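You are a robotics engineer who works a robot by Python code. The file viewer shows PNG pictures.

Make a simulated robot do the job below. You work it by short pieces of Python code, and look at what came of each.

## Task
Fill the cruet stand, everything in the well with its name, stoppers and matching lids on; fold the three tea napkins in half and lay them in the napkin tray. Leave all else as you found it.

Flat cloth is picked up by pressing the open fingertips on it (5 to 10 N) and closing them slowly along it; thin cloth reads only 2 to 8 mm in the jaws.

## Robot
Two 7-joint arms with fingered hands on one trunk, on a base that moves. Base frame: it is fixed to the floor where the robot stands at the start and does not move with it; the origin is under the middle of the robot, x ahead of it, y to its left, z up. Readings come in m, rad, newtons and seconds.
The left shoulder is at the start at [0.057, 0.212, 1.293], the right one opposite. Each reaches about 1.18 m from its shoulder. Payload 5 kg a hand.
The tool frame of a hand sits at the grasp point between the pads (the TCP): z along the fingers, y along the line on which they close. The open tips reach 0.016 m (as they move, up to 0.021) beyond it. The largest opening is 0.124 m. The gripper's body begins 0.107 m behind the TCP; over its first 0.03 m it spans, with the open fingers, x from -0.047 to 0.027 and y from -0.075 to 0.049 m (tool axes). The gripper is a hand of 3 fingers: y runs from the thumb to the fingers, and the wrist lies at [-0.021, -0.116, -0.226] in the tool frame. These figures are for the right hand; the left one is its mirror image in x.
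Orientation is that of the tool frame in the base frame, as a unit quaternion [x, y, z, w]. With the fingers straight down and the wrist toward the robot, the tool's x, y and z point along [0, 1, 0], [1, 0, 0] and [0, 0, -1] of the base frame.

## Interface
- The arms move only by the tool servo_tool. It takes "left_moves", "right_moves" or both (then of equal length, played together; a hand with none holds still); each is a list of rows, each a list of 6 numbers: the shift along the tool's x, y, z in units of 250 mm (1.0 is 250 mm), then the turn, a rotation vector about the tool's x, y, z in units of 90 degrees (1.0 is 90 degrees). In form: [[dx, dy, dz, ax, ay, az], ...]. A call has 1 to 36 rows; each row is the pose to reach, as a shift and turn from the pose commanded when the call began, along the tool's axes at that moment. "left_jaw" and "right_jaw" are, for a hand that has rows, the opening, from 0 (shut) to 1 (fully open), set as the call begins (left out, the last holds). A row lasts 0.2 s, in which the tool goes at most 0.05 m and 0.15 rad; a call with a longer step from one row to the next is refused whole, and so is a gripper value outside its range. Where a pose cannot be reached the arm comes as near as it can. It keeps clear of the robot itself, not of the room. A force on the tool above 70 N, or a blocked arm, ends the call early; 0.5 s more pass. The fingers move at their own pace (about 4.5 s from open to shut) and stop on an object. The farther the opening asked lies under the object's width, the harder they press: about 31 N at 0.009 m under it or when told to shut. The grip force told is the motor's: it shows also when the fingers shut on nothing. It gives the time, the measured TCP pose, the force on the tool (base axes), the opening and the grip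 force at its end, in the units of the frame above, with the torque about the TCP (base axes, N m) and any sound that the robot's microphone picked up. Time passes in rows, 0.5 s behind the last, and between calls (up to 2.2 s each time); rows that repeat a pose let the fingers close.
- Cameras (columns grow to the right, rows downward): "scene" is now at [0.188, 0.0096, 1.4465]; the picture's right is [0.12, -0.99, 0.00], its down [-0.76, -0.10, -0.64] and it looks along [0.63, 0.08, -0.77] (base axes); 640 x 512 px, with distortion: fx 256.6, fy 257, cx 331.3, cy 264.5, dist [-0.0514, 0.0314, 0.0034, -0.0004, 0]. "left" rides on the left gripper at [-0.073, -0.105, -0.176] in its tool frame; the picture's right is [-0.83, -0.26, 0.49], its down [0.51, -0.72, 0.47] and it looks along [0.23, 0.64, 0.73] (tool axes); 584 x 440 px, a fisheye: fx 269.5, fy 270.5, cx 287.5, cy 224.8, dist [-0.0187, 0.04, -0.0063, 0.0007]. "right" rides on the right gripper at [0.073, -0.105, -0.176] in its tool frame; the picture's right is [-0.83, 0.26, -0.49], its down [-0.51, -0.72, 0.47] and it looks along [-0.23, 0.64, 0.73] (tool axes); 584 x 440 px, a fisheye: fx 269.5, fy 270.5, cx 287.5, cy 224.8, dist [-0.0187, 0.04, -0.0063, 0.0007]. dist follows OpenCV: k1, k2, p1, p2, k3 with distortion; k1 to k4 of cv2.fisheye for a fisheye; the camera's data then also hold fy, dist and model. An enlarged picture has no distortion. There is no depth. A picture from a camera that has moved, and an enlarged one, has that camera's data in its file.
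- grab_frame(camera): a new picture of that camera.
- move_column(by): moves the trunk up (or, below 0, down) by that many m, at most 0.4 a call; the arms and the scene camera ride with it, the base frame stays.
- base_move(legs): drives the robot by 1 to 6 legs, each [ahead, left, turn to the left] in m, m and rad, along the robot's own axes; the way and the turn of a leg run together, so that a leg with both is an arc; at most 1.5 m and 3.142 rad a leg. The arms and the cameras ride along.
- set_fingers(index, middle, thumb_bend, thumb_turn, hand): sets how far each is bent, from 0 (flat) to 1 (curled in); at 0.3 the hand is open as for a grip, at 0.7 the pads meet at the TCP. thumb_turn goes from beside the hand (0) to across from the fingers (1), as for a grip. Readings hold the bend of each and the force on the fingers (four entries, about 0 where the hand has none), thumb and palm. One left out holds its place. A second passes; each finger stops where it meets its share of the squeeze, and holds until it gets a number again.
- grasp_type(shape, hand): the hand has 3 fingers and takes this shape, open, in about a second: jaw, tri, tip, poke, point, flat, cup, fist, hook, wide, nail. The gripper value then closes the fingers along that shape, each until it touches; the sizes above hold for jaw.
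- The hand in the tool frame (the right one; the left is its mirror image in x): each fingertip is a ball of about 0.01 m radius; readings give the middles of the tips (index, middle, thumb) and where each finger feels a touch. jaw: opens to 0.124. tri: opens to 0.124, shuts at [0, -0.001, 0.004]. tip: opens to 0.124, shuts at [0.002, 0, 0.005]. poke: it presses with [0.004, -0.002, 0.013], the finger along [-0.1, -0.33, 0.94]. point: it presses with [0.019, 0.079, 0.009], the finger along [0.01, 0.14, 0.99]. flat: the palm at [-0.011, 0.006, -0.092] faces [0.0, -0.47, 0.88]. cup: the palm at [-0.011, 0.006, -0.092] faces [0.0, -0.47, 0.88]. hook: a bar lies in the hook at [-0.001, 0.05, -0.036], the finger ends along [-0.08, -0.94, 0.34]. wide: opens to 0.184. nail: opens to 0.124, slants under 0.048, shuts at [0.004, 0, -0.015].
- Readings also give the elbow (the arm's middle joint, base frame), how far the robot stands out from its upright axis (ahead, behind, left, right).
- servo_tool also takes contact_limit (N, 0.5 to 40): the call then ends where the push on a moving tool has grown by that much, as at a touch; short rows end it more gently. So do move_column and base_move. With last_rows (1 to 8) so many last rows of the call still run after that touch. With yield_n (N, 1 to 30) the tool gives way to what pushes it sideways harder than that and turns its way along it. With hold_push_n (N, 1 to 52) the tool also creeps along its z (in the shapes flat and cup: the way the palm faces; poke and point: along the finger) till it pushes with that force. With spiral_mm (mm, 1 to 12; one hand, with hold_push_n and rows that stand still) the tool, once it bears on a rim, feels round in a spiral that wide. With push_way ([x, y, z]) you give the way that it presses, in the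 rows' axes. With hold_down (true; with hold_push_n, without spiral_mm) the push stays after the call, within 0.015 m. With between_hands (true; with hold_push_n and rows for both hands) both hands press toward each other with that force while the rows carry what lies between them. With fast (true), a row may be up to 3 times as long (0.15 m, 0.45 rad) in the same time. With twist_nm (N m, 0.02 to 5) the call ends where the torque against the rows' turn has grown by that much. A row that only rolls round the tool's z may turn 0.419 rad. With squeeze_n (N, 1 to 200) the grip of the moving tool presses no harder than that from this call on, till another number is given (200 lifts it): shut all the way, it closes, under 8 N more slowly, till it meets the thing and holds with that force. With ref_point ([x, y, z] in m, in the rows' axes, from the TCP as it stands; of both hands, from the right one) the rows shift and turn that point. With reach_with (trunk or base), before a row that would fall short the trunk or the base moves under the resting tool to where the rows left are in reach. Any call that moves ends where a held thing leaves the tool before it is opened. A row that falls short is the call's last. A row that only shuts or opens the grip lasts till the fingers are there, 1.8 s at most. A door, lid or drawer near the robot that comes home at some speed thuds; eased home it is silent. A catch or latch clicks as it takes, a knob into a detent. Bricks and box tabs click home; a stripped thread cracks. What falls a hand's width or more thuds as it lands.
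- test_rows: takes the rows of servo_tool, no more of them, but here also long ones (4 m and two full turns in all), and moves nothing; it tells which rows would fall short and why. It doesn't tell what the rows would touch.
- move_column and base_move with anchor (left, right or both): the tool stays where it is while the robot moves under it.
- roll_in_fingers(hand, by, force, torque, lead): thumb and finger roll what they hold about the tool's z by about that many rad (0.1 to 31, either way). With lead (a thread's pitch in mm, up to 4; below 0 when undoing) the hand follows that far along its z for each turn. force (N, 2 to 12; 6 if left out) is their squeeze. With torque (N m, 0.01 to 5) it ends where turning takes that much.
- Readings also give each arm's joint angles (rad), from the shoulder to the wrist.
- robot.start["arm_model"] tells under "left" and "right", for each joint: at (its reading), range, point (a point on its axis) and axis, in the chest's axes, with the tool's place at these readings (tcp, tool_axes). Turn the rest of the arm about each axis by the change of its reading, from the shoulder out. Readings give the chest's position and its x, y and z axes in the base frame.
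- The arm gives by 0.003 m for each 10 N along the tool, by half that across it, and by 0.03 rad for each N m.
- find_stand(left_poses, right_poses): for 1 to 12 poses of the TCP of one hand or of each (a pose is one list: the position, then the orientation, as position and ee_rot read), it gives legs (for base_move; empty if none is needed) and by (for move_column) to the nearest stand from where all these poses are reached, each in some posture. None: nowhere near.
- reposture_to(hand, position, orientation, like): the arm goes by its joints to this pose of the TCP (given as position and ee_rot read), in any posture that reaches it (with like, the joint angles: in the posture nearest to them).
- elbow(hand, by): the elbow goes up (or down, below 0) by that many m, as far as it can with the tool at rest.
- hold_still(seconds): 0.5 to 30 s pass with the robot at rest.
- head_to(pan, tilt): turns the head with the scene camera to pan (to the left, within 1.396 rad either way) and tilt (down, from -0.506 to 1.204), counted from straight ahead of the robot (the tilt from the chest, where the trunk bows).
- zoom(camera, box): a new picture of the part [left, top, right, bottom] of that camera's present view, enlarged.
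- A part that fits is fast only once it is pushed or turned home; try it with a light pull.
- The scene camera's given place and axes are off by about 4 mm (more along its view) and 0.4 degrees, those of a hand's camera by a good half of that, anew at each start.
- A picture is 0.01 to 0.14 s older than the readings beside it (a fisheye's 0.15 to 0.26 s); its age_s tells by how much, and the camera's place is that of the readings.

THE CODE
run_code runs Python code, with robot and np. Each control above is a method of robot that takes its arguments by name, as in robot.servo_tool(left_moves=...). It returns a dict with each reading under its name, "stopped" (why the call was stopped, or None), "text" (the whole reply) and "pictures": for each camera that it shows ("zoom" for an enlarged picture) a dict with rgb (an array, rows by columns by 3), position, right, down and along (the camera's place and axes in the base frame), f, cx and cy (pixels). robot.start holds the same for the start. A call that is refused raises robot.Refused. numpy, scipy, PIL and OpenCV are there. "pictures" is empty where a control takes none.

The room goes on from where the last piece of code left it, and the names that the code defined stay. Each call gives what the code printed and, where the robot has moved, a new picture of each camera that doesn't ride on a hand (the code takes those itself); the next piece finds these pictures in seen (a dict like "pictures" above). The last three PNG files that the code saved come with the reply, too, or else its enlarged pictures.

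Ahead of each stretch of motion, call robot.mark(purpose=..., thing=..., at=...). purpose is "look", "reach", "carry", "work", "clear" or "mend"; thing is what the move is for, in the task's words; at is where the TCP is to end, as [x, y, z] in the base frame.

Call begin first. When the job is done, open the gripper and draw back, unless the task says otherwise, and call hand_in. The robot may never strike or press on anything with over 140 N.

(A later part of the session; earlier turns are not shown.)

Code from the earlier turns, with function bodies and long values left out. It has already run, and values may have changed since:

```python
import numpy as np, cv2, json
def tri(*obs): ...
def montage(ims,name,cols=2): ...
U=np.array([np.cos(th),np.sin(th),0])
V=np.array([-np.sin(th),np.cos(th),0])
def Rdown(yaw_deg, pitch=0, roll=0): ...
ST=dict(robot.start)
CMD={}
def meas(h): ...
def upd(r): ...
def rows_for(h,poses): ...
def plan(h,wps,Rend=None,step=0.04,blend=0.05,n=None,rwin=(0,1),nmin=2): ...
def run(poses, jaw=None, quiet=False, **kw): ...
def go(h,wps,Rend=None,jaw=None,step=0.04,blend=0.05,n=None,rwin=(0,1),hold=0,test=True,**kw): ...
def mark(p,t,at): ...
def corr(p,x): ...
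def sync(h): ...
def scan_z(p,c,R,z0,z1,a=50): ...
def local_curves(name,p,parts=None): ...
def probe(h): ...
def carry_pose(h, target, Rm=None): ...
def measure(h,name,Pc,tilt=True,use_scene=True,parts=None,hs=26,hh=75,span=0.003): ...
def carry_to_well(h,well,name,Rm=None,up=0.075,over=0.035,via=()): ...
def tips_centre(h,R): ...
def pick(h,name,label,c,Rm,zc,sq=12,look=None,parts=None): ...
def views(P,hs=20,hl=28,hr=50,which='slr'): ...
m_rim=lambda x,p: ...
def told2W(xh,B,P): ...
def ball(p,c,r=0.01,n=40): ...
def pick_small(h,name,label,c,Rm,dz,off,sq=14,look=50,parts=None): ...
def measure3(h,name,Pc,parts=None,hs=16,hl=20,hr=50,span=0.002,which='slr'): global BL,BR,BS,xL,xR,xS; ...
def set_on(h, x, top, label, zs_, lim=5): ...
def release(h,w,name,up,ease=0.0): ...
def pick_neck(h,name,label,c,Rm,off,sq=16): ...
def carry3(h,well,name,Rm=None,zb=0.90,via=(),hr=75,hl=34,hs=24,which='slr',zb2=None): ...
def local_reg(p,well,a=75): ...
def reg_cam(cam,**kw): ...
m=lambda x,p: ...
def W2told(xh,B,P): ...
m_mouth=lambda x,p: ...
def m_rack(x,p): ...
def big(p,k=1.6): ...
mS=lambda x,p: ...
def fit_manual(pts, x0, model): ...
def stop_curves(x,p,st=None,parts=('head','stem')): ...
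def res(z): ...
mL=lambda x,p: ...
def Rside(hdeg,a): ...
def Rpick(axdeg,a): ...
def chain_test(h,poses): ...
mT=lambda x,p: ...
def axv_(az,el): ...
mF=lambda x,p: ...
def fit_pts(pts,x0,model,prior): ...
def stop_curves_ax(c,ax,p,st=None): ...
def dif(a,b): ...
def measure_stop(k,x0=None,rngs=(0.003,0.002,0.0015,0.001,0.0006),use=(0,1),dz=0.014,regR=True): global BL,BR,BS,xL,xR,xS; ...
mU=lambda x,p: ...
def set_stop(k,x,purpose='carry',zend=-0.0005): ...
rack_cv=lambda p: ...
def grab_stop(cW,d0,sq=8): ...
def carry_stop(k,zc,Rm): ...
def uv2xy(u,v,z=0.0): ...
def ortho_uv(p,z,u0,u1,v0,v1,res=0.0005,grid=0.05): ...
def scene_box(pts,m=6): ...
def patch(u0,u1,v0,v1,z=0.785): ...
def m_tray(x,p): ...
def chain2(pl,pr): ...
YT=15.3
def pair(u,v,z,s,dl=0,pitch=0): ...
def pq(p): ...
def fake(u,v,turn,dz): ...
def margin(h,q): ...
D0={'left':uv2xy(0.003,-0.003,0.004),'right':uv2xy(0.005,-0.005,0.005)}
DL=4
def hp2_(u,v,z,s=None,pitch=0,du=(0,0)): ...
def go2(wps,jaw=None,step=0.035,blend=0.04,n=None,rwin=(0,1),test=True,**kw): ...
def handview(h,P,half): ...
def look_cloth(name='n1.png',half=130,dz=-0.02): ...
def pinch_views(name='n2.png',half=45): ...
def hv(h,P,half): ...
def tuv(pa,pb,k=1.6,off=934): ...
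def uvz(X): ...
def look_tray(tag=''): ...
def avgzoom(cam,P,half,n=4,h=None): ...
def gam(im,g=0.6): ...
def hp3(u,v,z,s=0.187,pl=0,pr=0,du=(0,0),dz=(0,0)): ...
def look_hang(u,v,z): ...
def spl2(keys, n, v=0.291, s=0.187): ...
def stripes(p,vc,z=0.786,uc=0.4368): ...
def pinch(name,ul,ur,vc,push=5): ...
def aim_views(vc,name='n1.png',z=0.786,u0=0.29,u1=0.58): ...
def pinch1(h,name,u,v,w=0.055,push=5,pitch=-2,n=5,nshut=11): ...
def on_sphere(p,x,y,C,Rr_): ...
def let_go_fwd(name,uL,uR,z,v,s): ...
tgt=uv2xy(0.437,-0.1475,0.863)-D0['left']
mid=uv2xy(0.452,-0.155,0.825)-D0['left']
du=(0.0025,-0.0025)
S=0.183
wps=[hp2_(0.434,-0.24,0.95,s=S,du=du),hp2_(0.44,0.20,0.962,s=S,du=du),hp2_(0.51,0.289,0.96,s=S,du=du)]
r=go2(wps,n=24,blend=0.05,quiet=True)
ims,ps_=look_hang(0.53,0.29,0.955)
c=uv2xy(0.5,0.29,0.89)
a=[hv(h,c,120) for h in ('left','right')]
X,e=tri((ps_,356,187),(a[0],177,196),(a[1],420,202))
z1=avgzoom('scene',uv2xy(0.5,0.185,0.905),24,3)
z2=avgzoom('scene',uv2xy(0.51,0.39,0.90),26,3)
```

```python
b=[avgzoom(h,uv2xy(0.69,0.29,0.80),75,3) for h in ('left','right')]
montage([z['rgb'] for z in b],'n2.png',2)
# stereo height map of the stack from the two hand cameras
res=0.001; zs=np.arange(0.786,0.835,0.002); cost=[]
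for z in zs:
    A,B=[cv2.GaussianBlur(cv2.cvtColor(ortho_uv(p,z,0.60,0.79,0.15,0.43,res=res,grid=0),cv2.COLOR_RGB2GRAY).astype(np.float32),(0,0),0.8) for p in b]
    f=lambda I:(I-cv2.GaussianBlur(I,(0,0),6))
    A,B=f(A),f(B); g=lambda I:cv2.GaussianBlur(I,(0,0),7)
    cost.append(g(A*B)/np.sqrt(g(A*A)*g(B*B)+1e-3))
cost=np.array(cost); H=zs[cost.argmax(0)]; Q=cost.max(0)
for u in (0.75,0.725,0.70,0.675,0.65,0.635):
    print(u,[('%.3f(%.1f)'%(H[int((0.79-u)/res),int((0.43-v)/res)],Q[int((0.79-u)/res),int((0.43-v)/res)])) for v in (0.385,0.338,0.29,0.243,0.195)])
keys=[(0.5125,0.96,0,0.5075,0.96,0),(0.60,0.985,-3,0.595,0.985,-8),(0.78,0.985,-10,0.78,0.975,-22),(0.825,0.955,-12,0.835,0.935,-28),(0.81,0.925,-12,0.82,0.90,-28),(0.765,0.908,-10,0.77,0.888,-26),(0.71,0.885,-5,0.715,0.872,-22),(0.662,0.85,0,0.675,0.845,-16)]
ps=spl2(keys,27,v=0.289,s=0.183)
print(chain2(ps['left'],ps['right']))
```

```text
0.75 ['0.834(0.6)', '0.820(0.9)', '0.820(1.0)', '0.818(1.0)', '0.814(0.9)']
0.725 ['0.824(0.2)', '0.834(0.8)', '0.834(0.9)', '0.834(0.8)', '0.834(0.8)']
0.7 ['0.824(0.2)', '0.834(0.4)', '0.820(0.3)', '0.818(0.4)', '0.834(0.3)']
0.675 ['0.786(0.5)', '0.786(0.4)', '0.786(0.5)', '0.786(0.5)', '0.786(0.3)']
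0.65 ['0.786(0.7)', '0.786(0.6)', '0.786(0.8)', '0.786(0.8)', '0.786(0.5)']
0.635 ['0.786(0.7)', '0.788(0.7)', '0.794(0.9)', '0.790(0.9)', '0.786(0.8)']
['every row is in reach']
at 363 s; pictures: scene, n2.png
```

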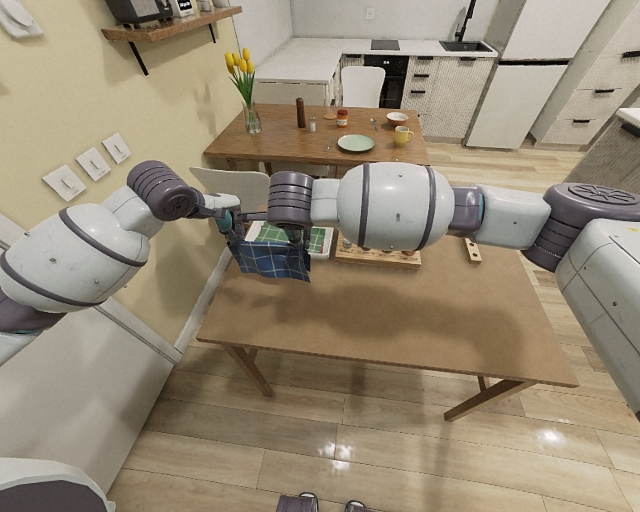

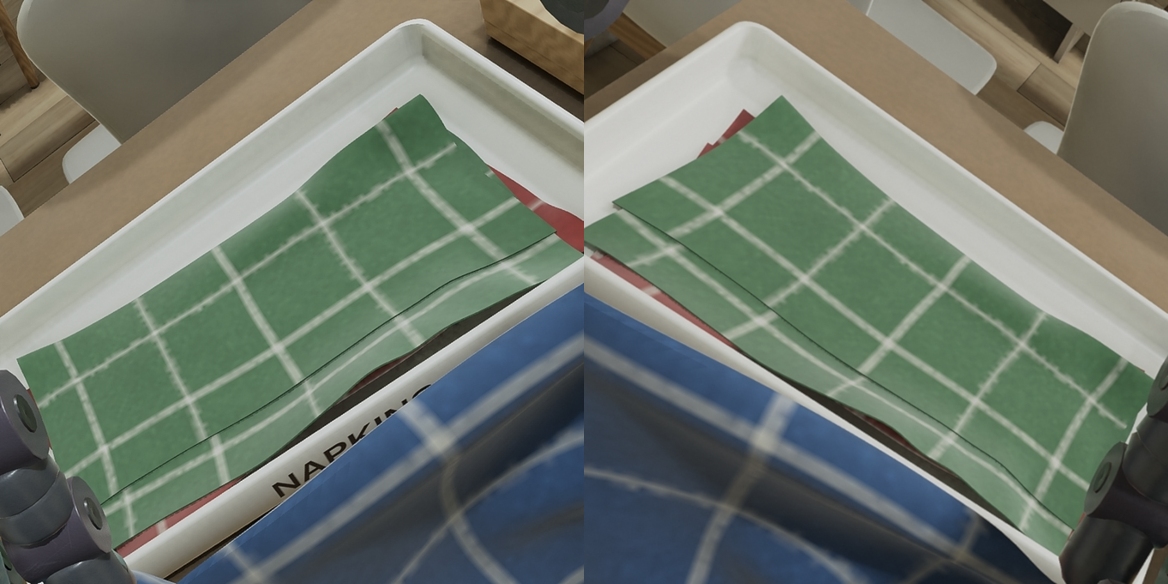

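```python
probe('left'); probe('right')
keys=[(0.5125,0.96,0,0.5075,0.96,0),(0.59,0.982,-3,0.585,0.98,-8),(0.78,0.982,-10,0.78,0.972,-22),(0.825,0.955,-12,0.835,0.938,-28),(0.81,0.925,-12,0.82,0.903,-28),(0.765,0.908,-10,0.77,0.89,-26),(0.71,0.885,-5,0.715,0.872,-22),(0.662,0.849,0,0.674,0.845,-16)]
ps=spl2(keys,27,v=0.289,s=0.183)
t=chain2(ps['left'],ps['right']); assert 'every row is in reach' in t[0], t
mark('carry','blue napkin',ps['right'][-1][0])
r=run(ps,quiet=True)
for h in ('left','right'): print(h,uvz(meas(h)[0]+D0[h]),ST[h+'_wrist_force'],ST[h+'_gripper_width'],ST[h+'_grasp_force'],r.get('stopped'))
ims,a,ps_=look_tray()
o=[ortho_uv(p,0.803,0.58,0.80,0.12,0.46,res=0.0005) for p in (ims[0],ims[1])]
montage(o,'n1.png',2)
```

```text
left [0.6624 0.3802 0.8502] [0.7, -0.2, 0.5] 0.0 20.2 None
right [0.6741 0.1968 0.8442] [0.2, 0.4, -0.4] 0.0022 19.9 None
at 370 s; pictures: scene, n2.png, n3.png, n1.png
```

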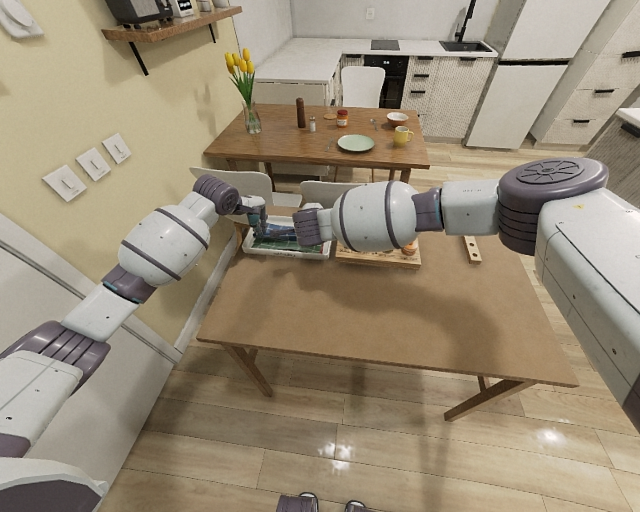

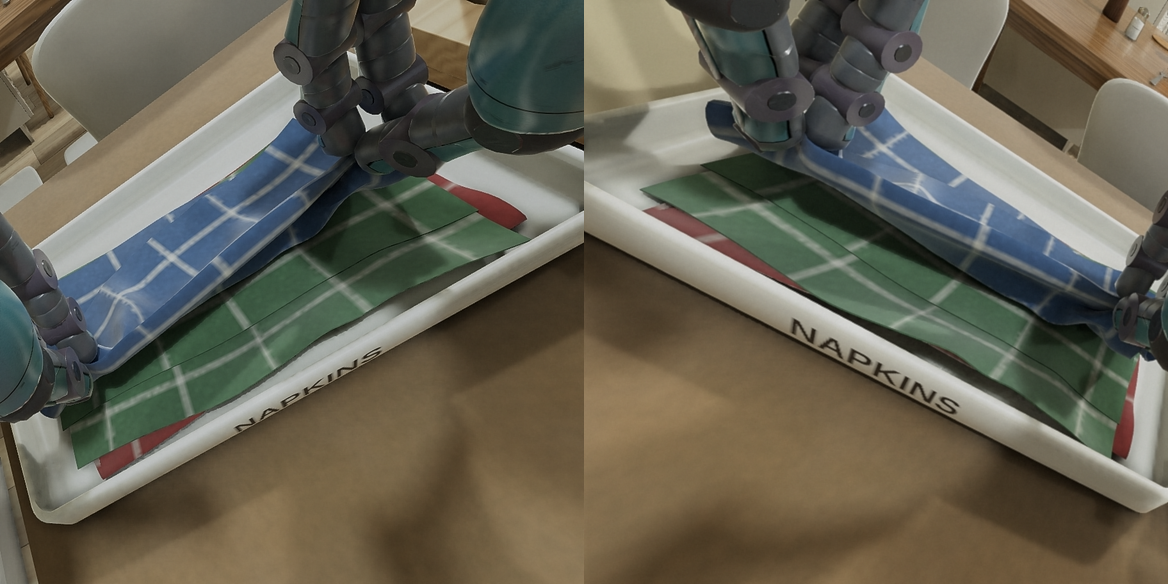

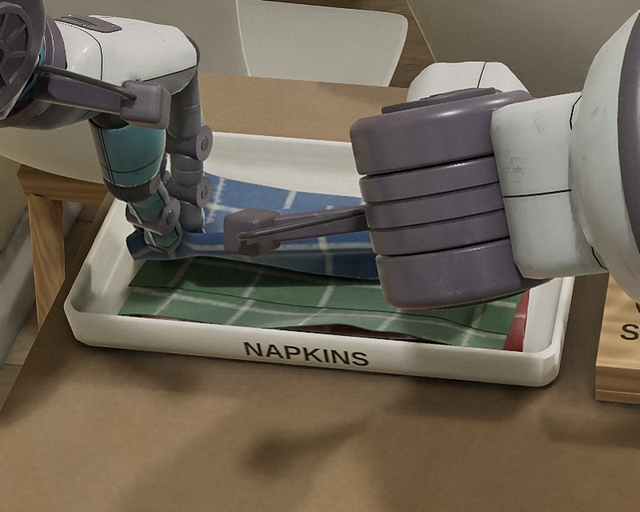

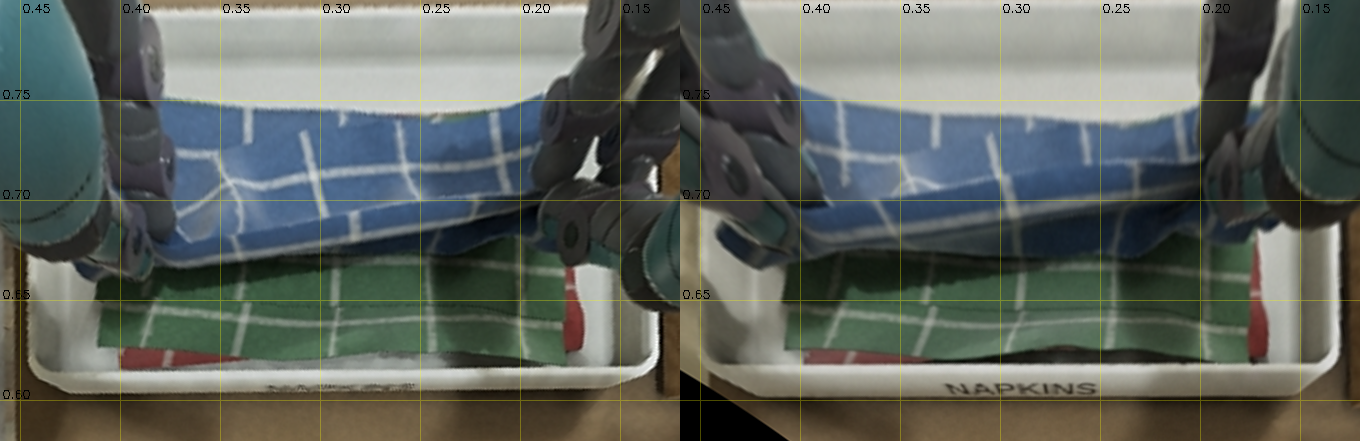

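```python
probe('left'); probe('right')
k0=(0.662,0.849,0,0.674,0.845,-16)
keys=[k0,(0.650,0.847,0,0.653,0.844,-10),(0.638,0.849,0,0.635,0.847,-4)]
ps=spl2(keys,7,v=0.289,s=0.183)
ps={h:[CMD[h]]*2+ps[h] for h in ps}
up=spl2([keys[-1],(0.618,0.88,0,0.615,0.88,-1),(0.585,0.925,0,0.585,0.925,0)],6,v=0.289,s=0.183)
ps={h:ps[h]+up[h] for h in ps}
t=chain2(ps['left'],ps['right']); assert 'every row is in reach' in t[0], t
mark('clear','blue napkin',ps['right'][-1][0])
r=run(ps,{'left':0.03,'right':0.03},quiet=True)
for h in ('left','right'): print(h,uvz(meas(h)[0]+D0[h]),ST[h+'_wrist_force'],ST[h+'_gripper_width'],ST[h+'_grasp_force'],r.get('stopped'))
ims,a,ps_=look_tray()
o=[ortho_uv(p,0.806,0.58,0.80,0.12,0.46,res=0.0005) for p in (ims[0],ims[1])]
montage(o,'n1.png',2)
```

```text
left [0.585  0.3799 0.9247] [0.5, -0.2, -0.5] 0.0302 0.1 None
right [0.5851 0.1972 0.925 ] [0.1, -0.2, -0.4] 0.0292 0.1 None
at 377 s; pictures: scene, n2.png, n3.png, n1.png
```

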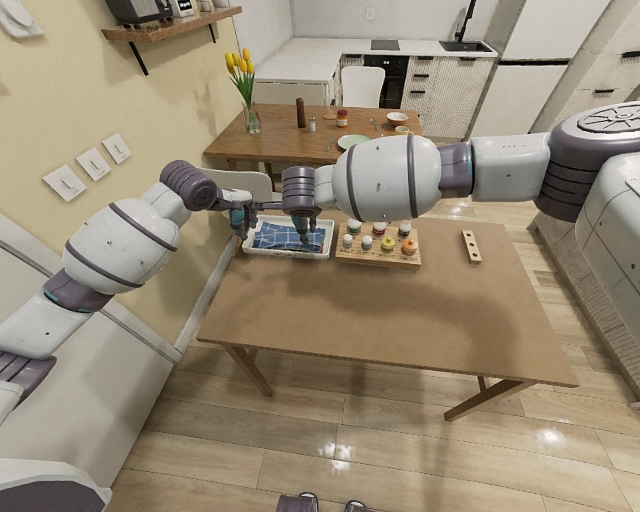

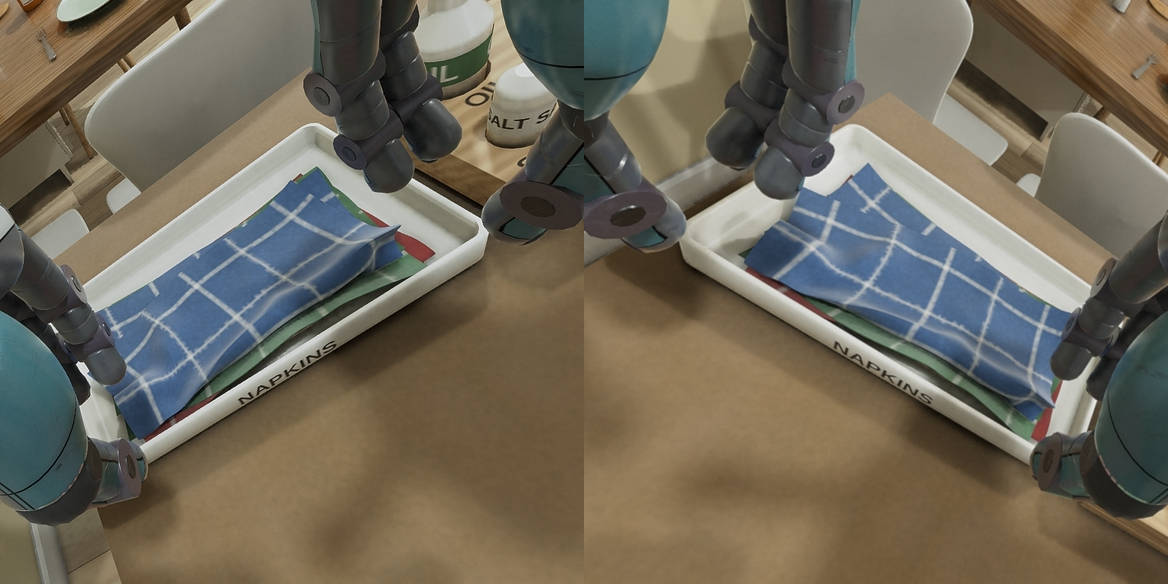

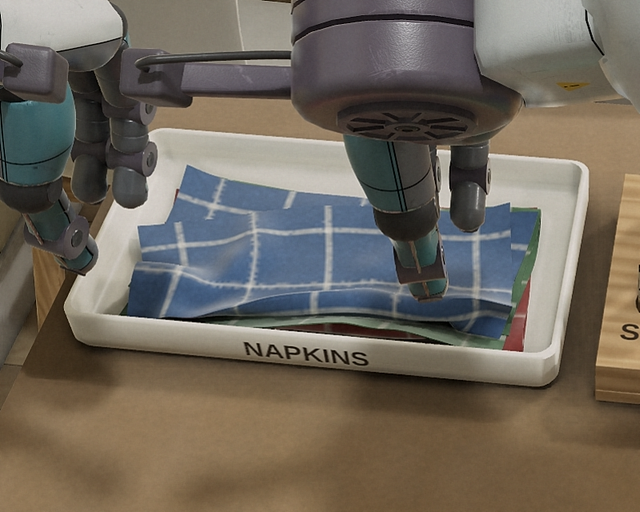

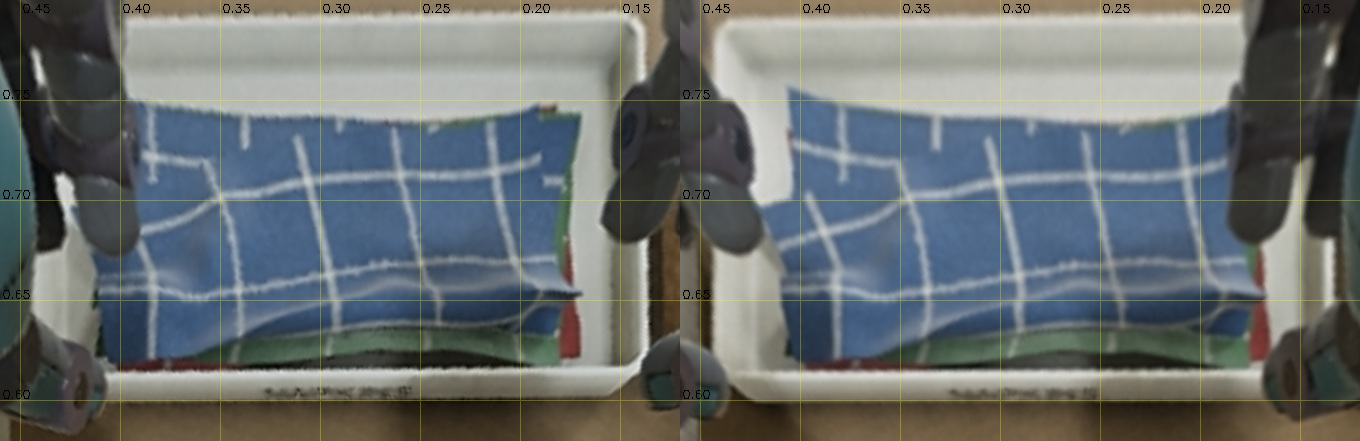

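```python
zs_=avgzoom('scene',uv2xy(0.68,0.375,0.81),18,3); zs2=avgzoom('scene',uv2xy(0.68,0.21,0.81),18,3)
zr=avgzoom('right',uv2xy(0.68,0.375,0.81),45,3); zl=avgzoom('left',uv2xy(0.68,0.37,0.81),62,3)
zl2=avgzoom('left',uv2xy(0.68,0.21,0.81),45,3)
montage([gam(zs_['rgb'],0.85),gam(zs2['rgb'],0.85)],'n1.png',2)
montage([gam(z['rgb'],0.85) for z in (zl,zr,zl2)],'n2.png',3)
```

```text
at 377 s; pictures: n1.png, n2.png
```

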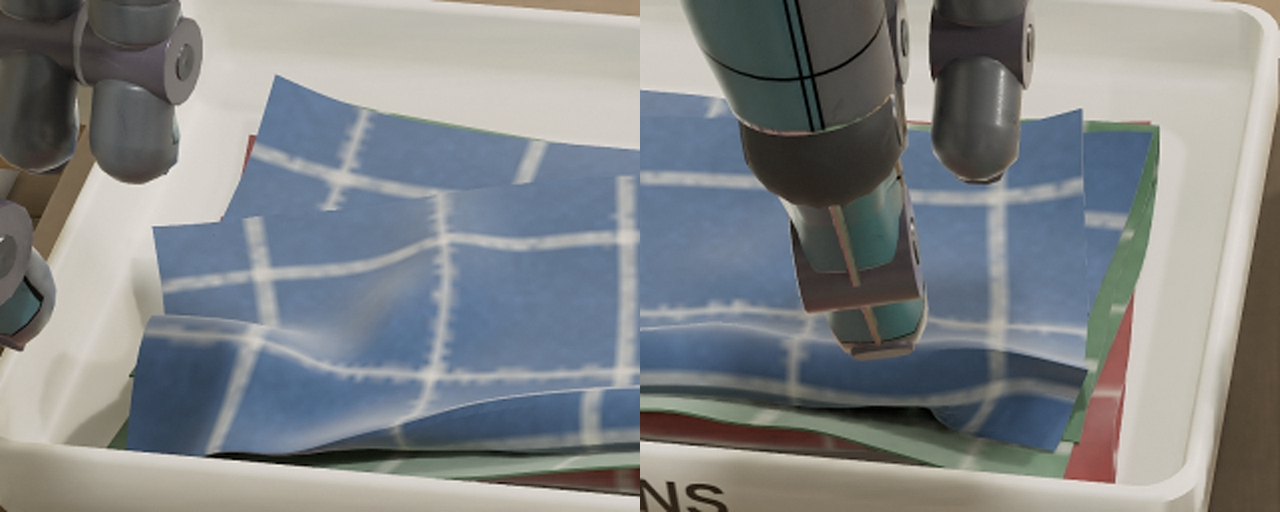

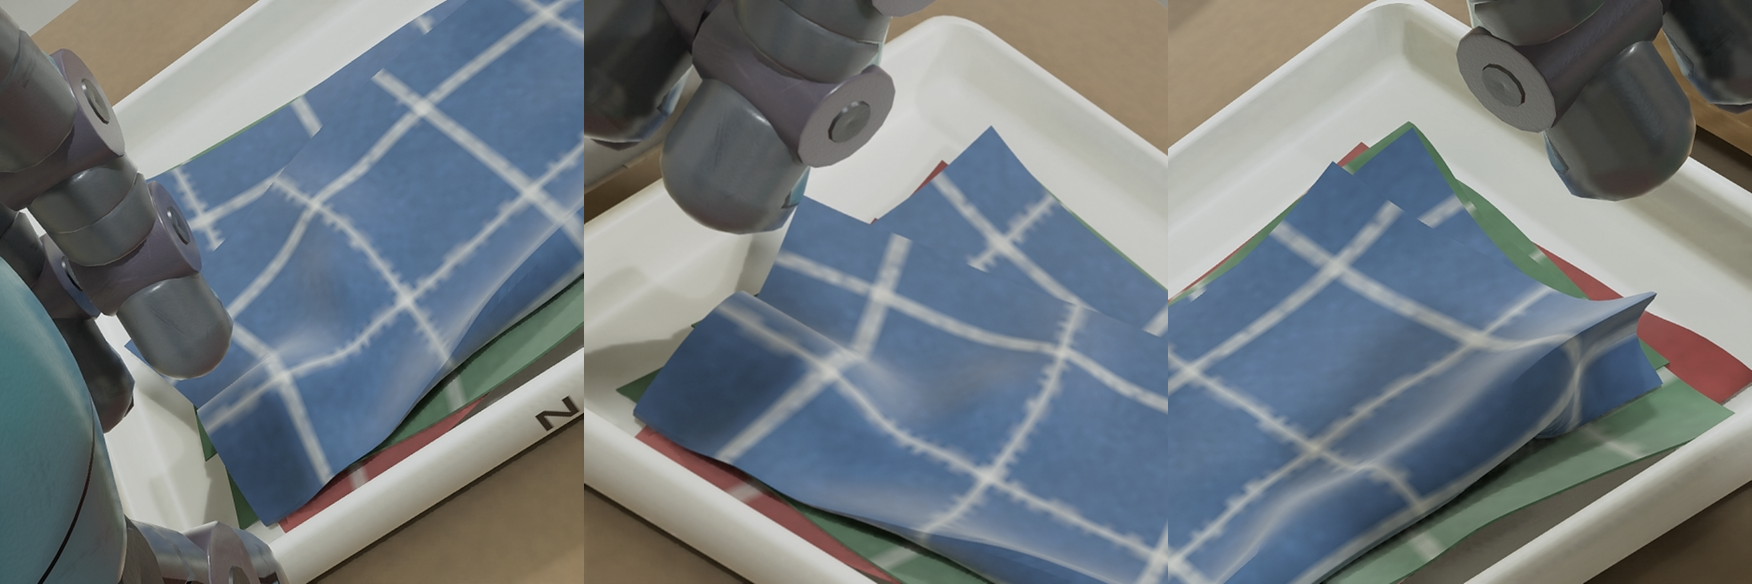

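```python
for nm,ob in (('top-left corner',((zs_,153,227),(zr,218,195))),('hump left edge',((zs_,148,316),(zr,154,291),(zl,197,410))),('fold left end',((zs_,128,450),(zr,50,415),(zl,268,526))),('bottom-left corner',((zs_,277,74),(zr,408,125))),
 ('top outer stripe end',((zs_,251,217),(zr,318,237))),('top outer crossing',((zs_,262,274),(zr,300,300))),('hump crossing',((zs_,253,336),(zr,246,370),(zl,277,372))),('2nd crossing',((zs_,445,239),(zr,477,351),(zl,317,203))),('2nd/near crossing',((zs_,435,375),(zr,404,478),(zl,403,299))),
 ('right spine top',((zs2,447,370),(zl2,488,292))),('right spine foot',((zs2,422,452),(zl2,493,383))),('top-right corner',((zs2,442,108),(zl2,165,162))),('bottom-right corner',((zs2,512,133),(zl2,246,128)))):
    X,e=tri(*ob); print(nm,uvz(X),e)
```

```text
top-left corner [0.7114 0.4303 0.7867] [0.0003, 0.0003]
hump left edge [0.6633 0.4119 0.8025] [0.0008, 0.0008, 0.0002]
fold left end [0.6244 0.4074 0.7939] [0.0006, 0.0013, 0.0015]
bottom-left corner [0.7784 0.4166 0.7841] [0.0006, 0.0006]
top outer stripe end [0.7185 0.4051 0.7867] [0.0008, 0.0008]
top outer crossing [0.6928 0.3928 0.7917] [0.0012, 0.0012]
hump crossing [0.6593 0.3837 0.8022] [0.0007, 0.0014, 0.0009]
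2nd crossing [0.7131 0.3503 0.7898] [0.0005, 0.0009, 0.0006]
2nd/near crossing [0.6682 0.3422 0.7842] [0.0007, 0.0015, 0.0012]
right spine top [0.6495 0.1701 0.8084] [0.0012, 0.0012]
right spine foot [0.6409 0.176  0.7869] [0.0006, 0.0006]
top-right corner [0.7532 0.1878 0.7975] [0.0006, 0.0006]
bottom-right corner [0.7432 0.1677 0.8003] [0.0008, 0.0008]
at 377 s; pictures: none, as the robot has not moved
```

```python
probe('left')
Rs=Rdown(YT-DL,8)
tgt=uv2xy(0.679,0.395,0.836)-D0['left']; mid=uv2xy(0.672,0.393,0.885)-D0['left']
ps=plan('left',[mid,tgt],Rs,n=8,blend=0.04)
end=[(uv2xy(0.715,0.387,0.812)-D0['left'],Rs)]
t=robot.test_rows(left_moves=[[float(v) for v in r] for r in rows_for('left',ps+end)]); print(t['text'][:200])
assert 'every row is in reach' in t['text']
mark('mend','blue napkin',tgt-[0,0,0.015])
r=run({'left':ps},{'left':0.002},quiet=True)
print(uvz(meas('left')[0]+D0['left']),ST['left_wrist_force'],ST['left_gripper_width'],ST['left_grasp_force'],ST['left_fingertips'],r.get('stopped'))
def tipviews():
    P,Rm=meas('left'); T=[P+D0['left']+Rm@np.array(t) for t in ST['left_fingertips']]
    print('tips',[uvz(t) for t in T])
    zs_=avgzoom('scene',uv2xy(0.69,0.385,0.81),18,2); zr=avgzoom('right',uv2xy(0.69,0.385,0.815),45,2); zl=avgzoom('left',uv2xy(0.69,0.385,0.805),75,2)
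    montage([gam(z['rgb'],0.85) for z in (zl,zr,zs_)],'n2.png',3)
    ims=[corr(robot.grab_frame(camera=h)['pictures'][h],np.r_[D0[h],0,0,0]) for h in ('left','right')]
    o=[ortho_uv(p,0.806,0.58,0.80,0.26,0.46,res=0.0004) for p in ims]
    for im in o:
        for X in T: cv2.circle(im,(int((0.46-X@V)/0.0004),int((0.80-X@U)/0.0004)),4,(255,0,0),-1)
    montage(o,'n1.png',2); return zl,zr,zs_
zl,zr,zs_=tipviews()
```

```text
every row is in reach
left fingertips at the last pose, as now bent (base frame): [[0.607, 0.561, 0.799], [0.603, 0.584, 0.799], [0.556, 0.559, 0.807]]
[0.6796 0.3943 0.836 ] [0.0, 0.1, -0.6] 0.0 2.7 [[-0.0089, 0.0064, 0.005], [0.0159, 0.0049, 0.0043], [0.0004, -0.0077, 0.0032]] None
tips [array([0.6846, 0.3851, 0.8302]), array([0.685 , 0.4099, 0.8311]), array([0.6716, 0.3953, 0.8339])]
at 379 s; pictures: scene, n2.png, n1.png
```

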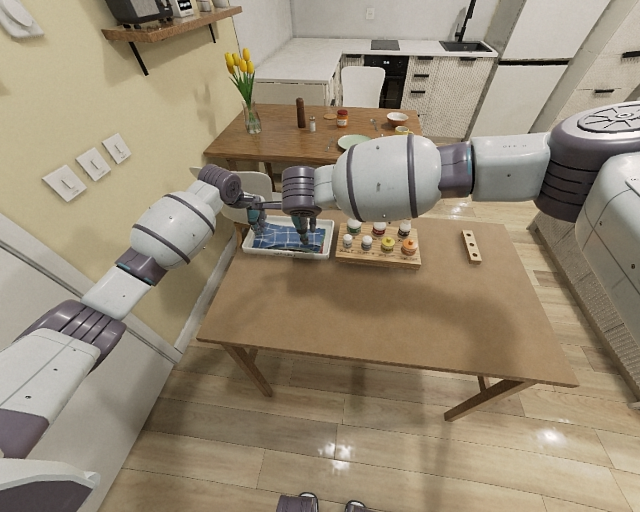

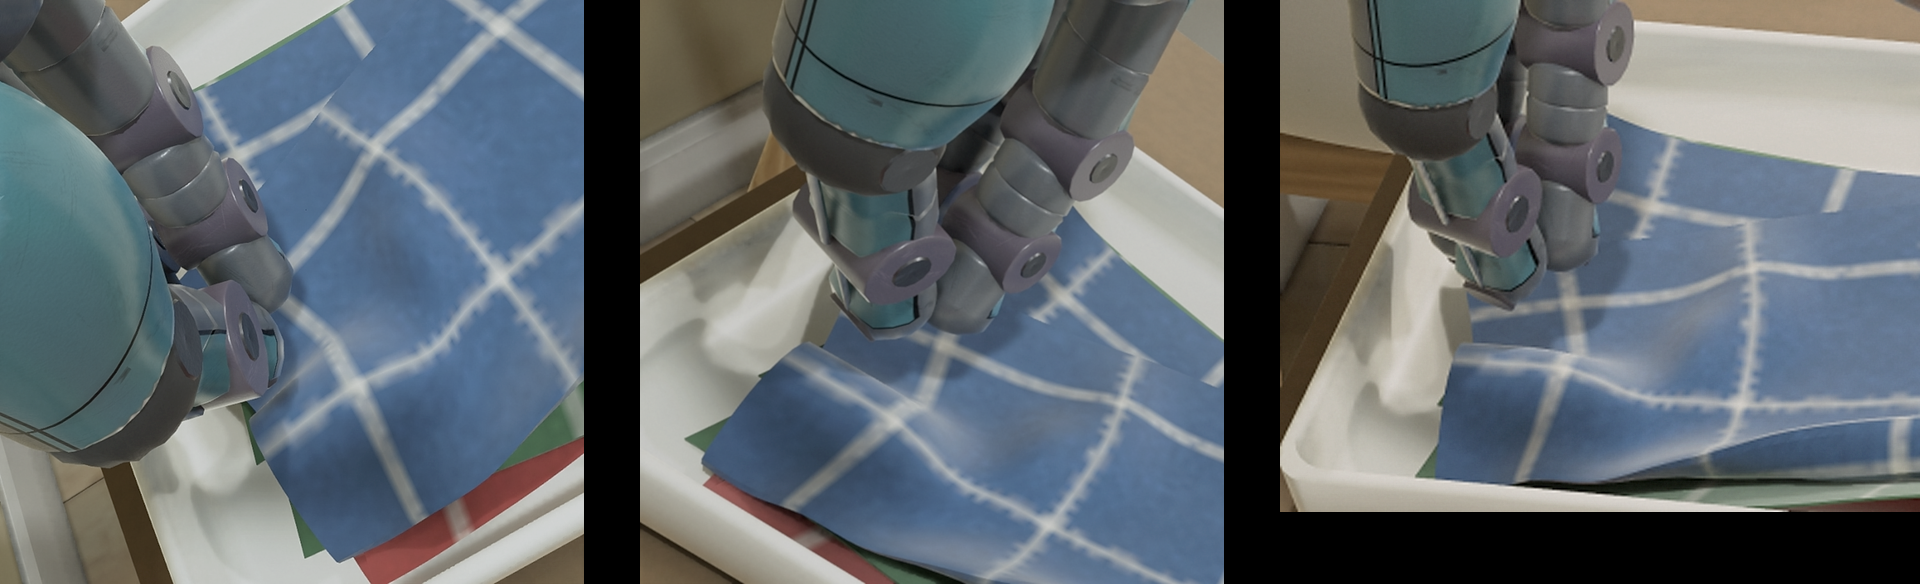

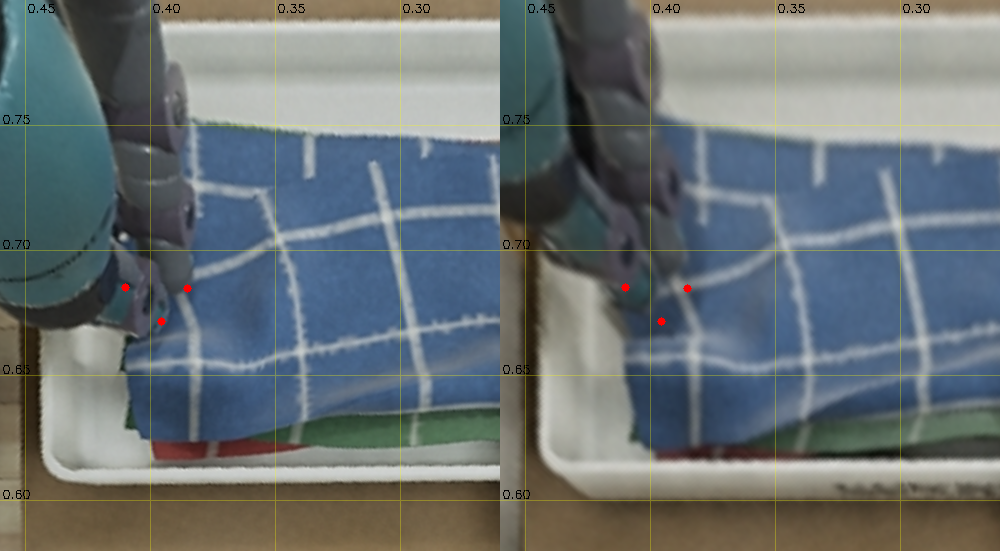

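```python
for nm,ob in (('2nd crossing',((zl,376,148),(zr,485,401))),('hump crossing',((zl,353,388),(zr,257,418))),('2nd/near',((zl,500,275),(zr,410,524))),('bottom crossing',((zl,236,160),(zr,421,292))),('hump edge',((zl,249,418),(zr,166,342)))):
    X,e=tri(*ob); print(nm,uvz(X),e)
r=upd(robot.hold_still(seconds=0.5)) if False else None
P0,R0_=CMD['left']; F0=np.array(ST['left_wrist_force'])
base=uv2xy(0.679,0.397,0)-D0['left']
zs=[0.831,0.827,0.824,0.822,0.8205,0.819,0.8175,0.816,0.8145,0.813,0.8115,0.81]
r=run({'left':[(base+[0,0,z],R0_) for z in zs]},contact_limit=1.5,quiet=True); probe('left')
print(uvz(meas('left')[0]+D0['left']),'cmd',uvz(CMD['left'][0]+D0['left']),ST['left_wrist_force'],F0,ST['left_finger forces'],r.get('stopped'))
zl,zr,zs_=tipviews()
```

```text
2nd crossing [0.7074 0.3476 0.7998] [0.0014, 0.0014]
hump crossing [0.6528 0.379  0.8143] [0.0013, 0.0013]
2nd/near [0.6632 0.3394 0.7939] [0.0006, 0.0006]
bottom crossing [0.7288 0.383  0.7992] [0.0014, 0.0014]
hump edge [0.6603 0.4076 0.81  ] [0.0, 0.0]
[0.6792 0.3968 0.81  ] cmd [0.6789 0.3969 0.8096] [0.2, -0.2, -0.1] [ 0.   0.1 -0.6] [0.0, 0.0, 0.1, 0.1, 0.0, 0.0] None
tips [array([0.6831, 0.3866, 0.8041]), array([0.6794, 0.4131, 0.8061]), array([0.6728, 0.3974, 0.8083])]
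at 382 s; pictures: scene, n2.png, n1.png
```

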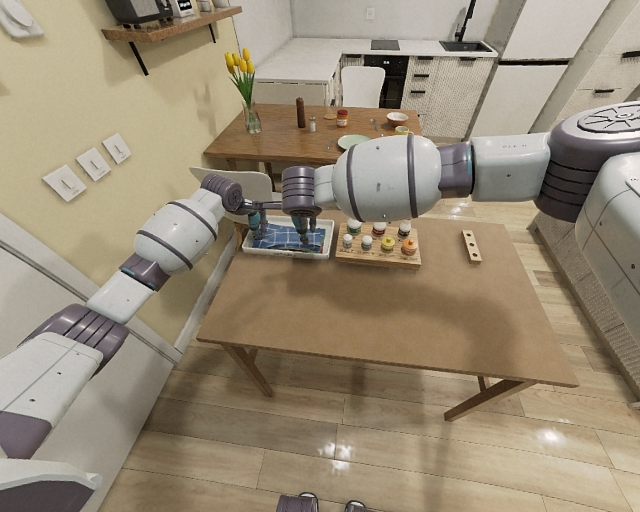

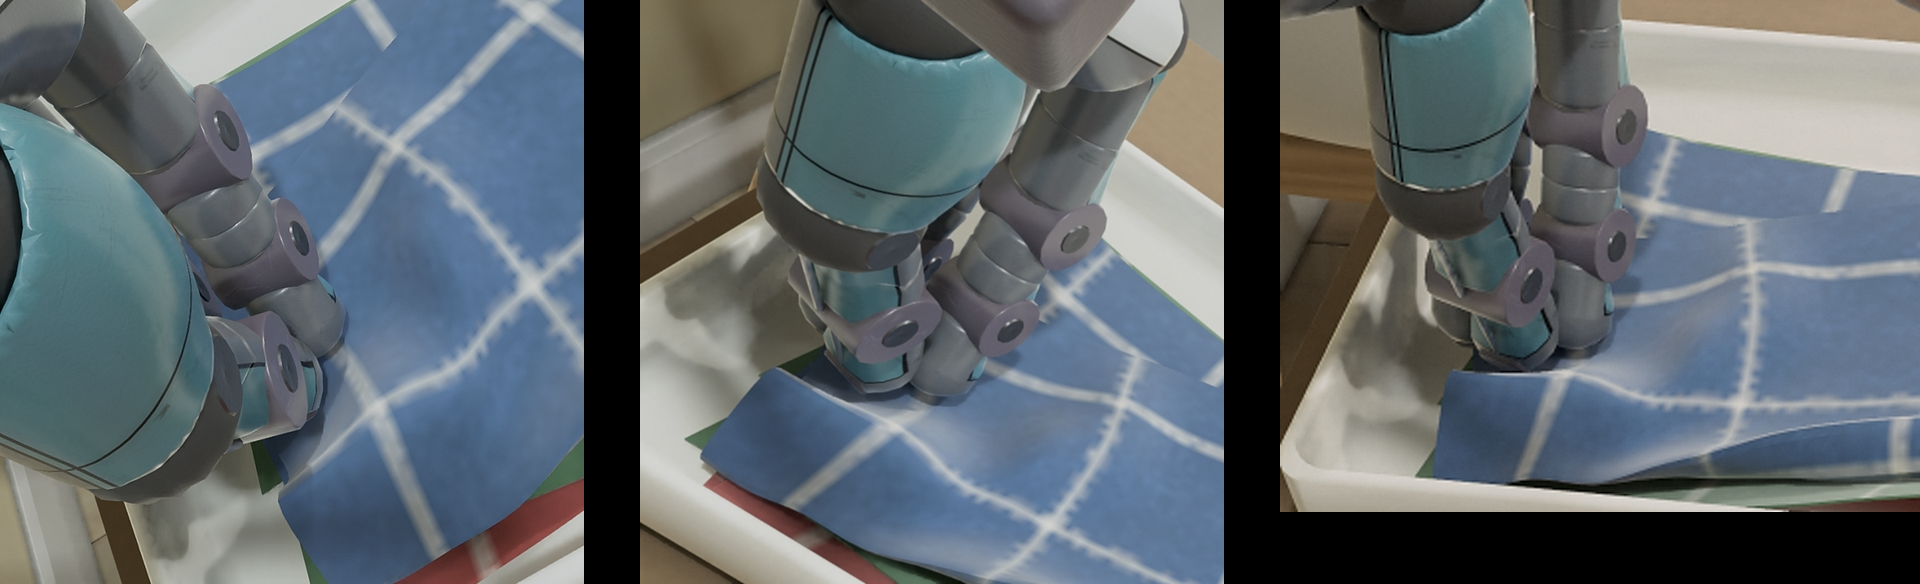

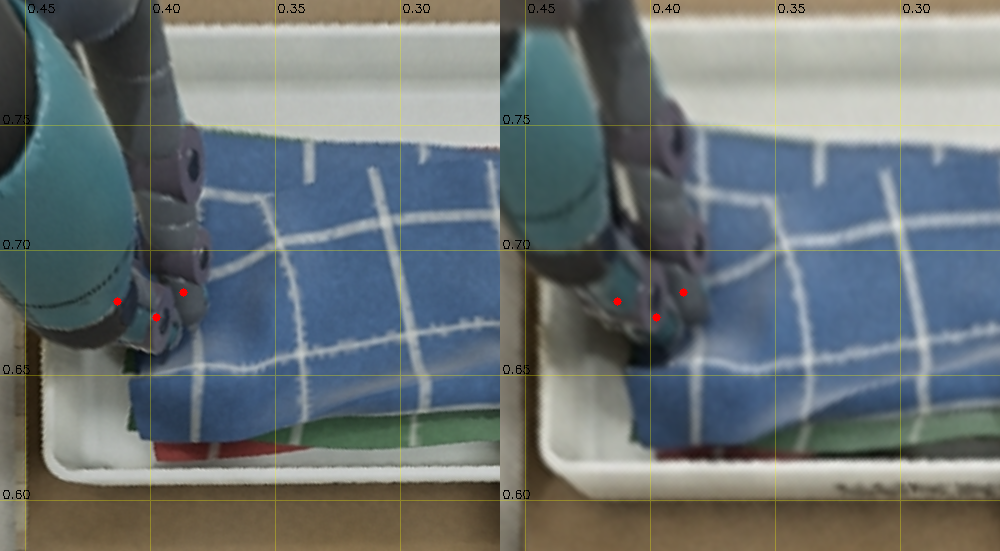

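```python
P0,R0_=CMD['left']
pts=[(0.680,0.397,0.8088),(0.684,0.396,0.8085),(0.691,0.3945,0.8085),(0.698,0.3925,0.8085),(0.705,0.391,0.8087),(0.711,0.3895,0.809),(0.713,0.389,0.809)]
ps=[(uv2xy(*p)-D0['left'],R0_) for p in pts]
mark('work','blue napkin',ps[-1][0])
r=run({'left':ps},contact_limit=6,quiet=True); probe('left')
print(uvz(meas('left')[0]+D0['left']),ST['left_wrist_force'],ST['left_finger forces'],r.get('stopped'))
zl,zr,zs_=tipviews()
```

```text
[0.7132 0.3885 0.8092] [-0.1, 0.2, -0.2] [0.2, 0.0, 0.1, 0.1, 0.0, 0.1] None
tips [array([0.7171, 0.3783, 0.8033]), array([0.7134, 0.4047, 0.8053]), array([0.7068, 0.389 , 0.8075])]
at 386 s; pictures: scene, n2.png, n1.png
```

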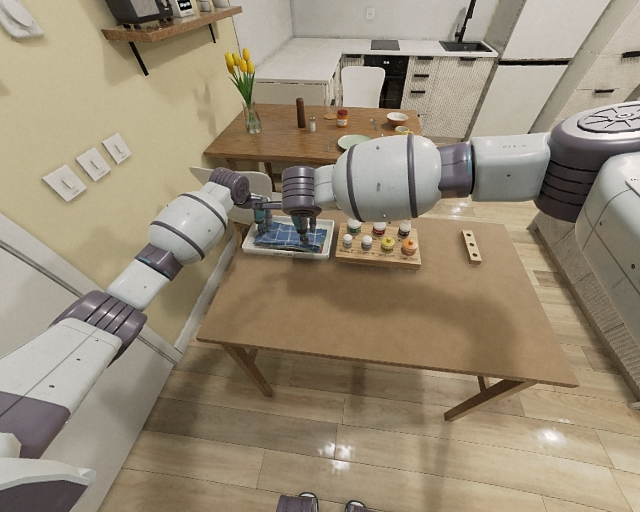

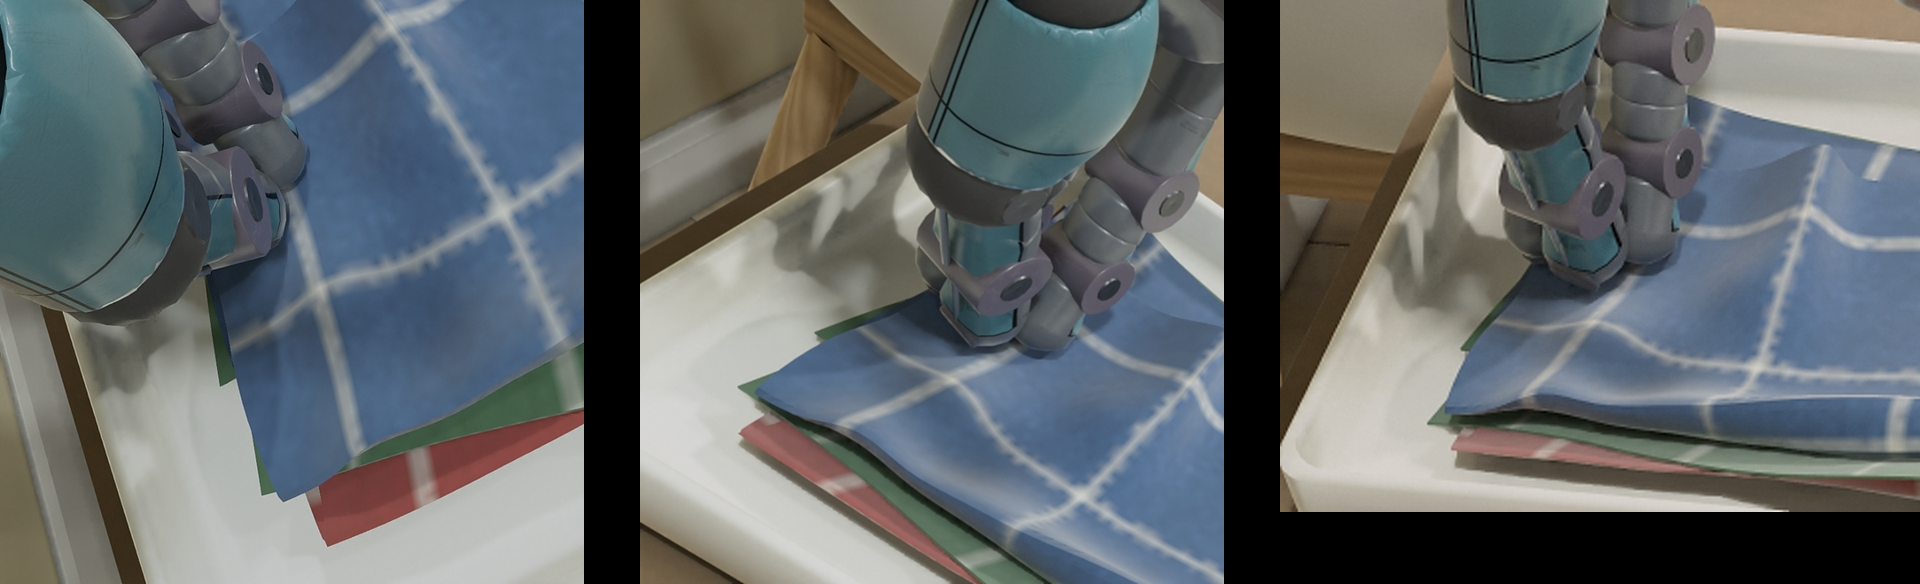

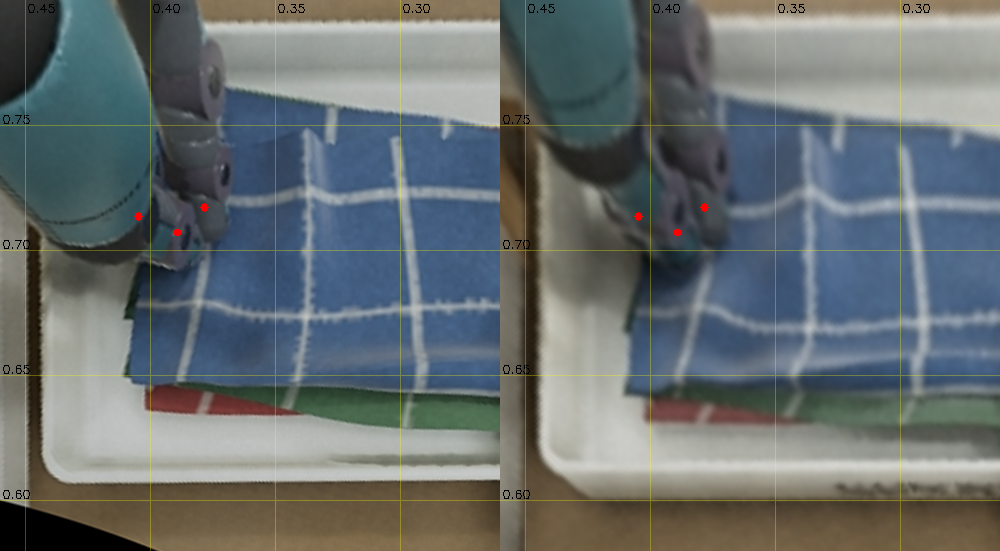

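```python
tgt=uv2xy(0.585,0.385,0.925)-D0['left']; mid=uv2xy(0.708,0.389,0.87)-D0['left']
mark('clear','blue napkin',tgt)
r=go('left',[mid,tgt],Rdown(YT-DL,0),jaw=None,n=9,blend=0.04,quiet=True)
ims,a,ps_=look_tray()
o=[ortho_uv(p,0.799,0.58,0.80,0.12,0.46,res=0.0005) for p in (ims[0],ims[1])]
montage(o,'n1.png',2)
zs_=avgzoom('scene',uv2xy(0.69,0.375,0.81),18,3); zr=avgzoom('right',uv2xy(0.70,0.375,0.81),45,3); zl2=avgzoom('left',uv2xy(0.69,0.21,0.81),45,3)
montage([gam(z['rgb'],0.85) for z in (zs_,zr,zl2)],'n2.png',3)
```

```text
at 389 s; pictures: scene, n3.png, n1.png, n2.png
```

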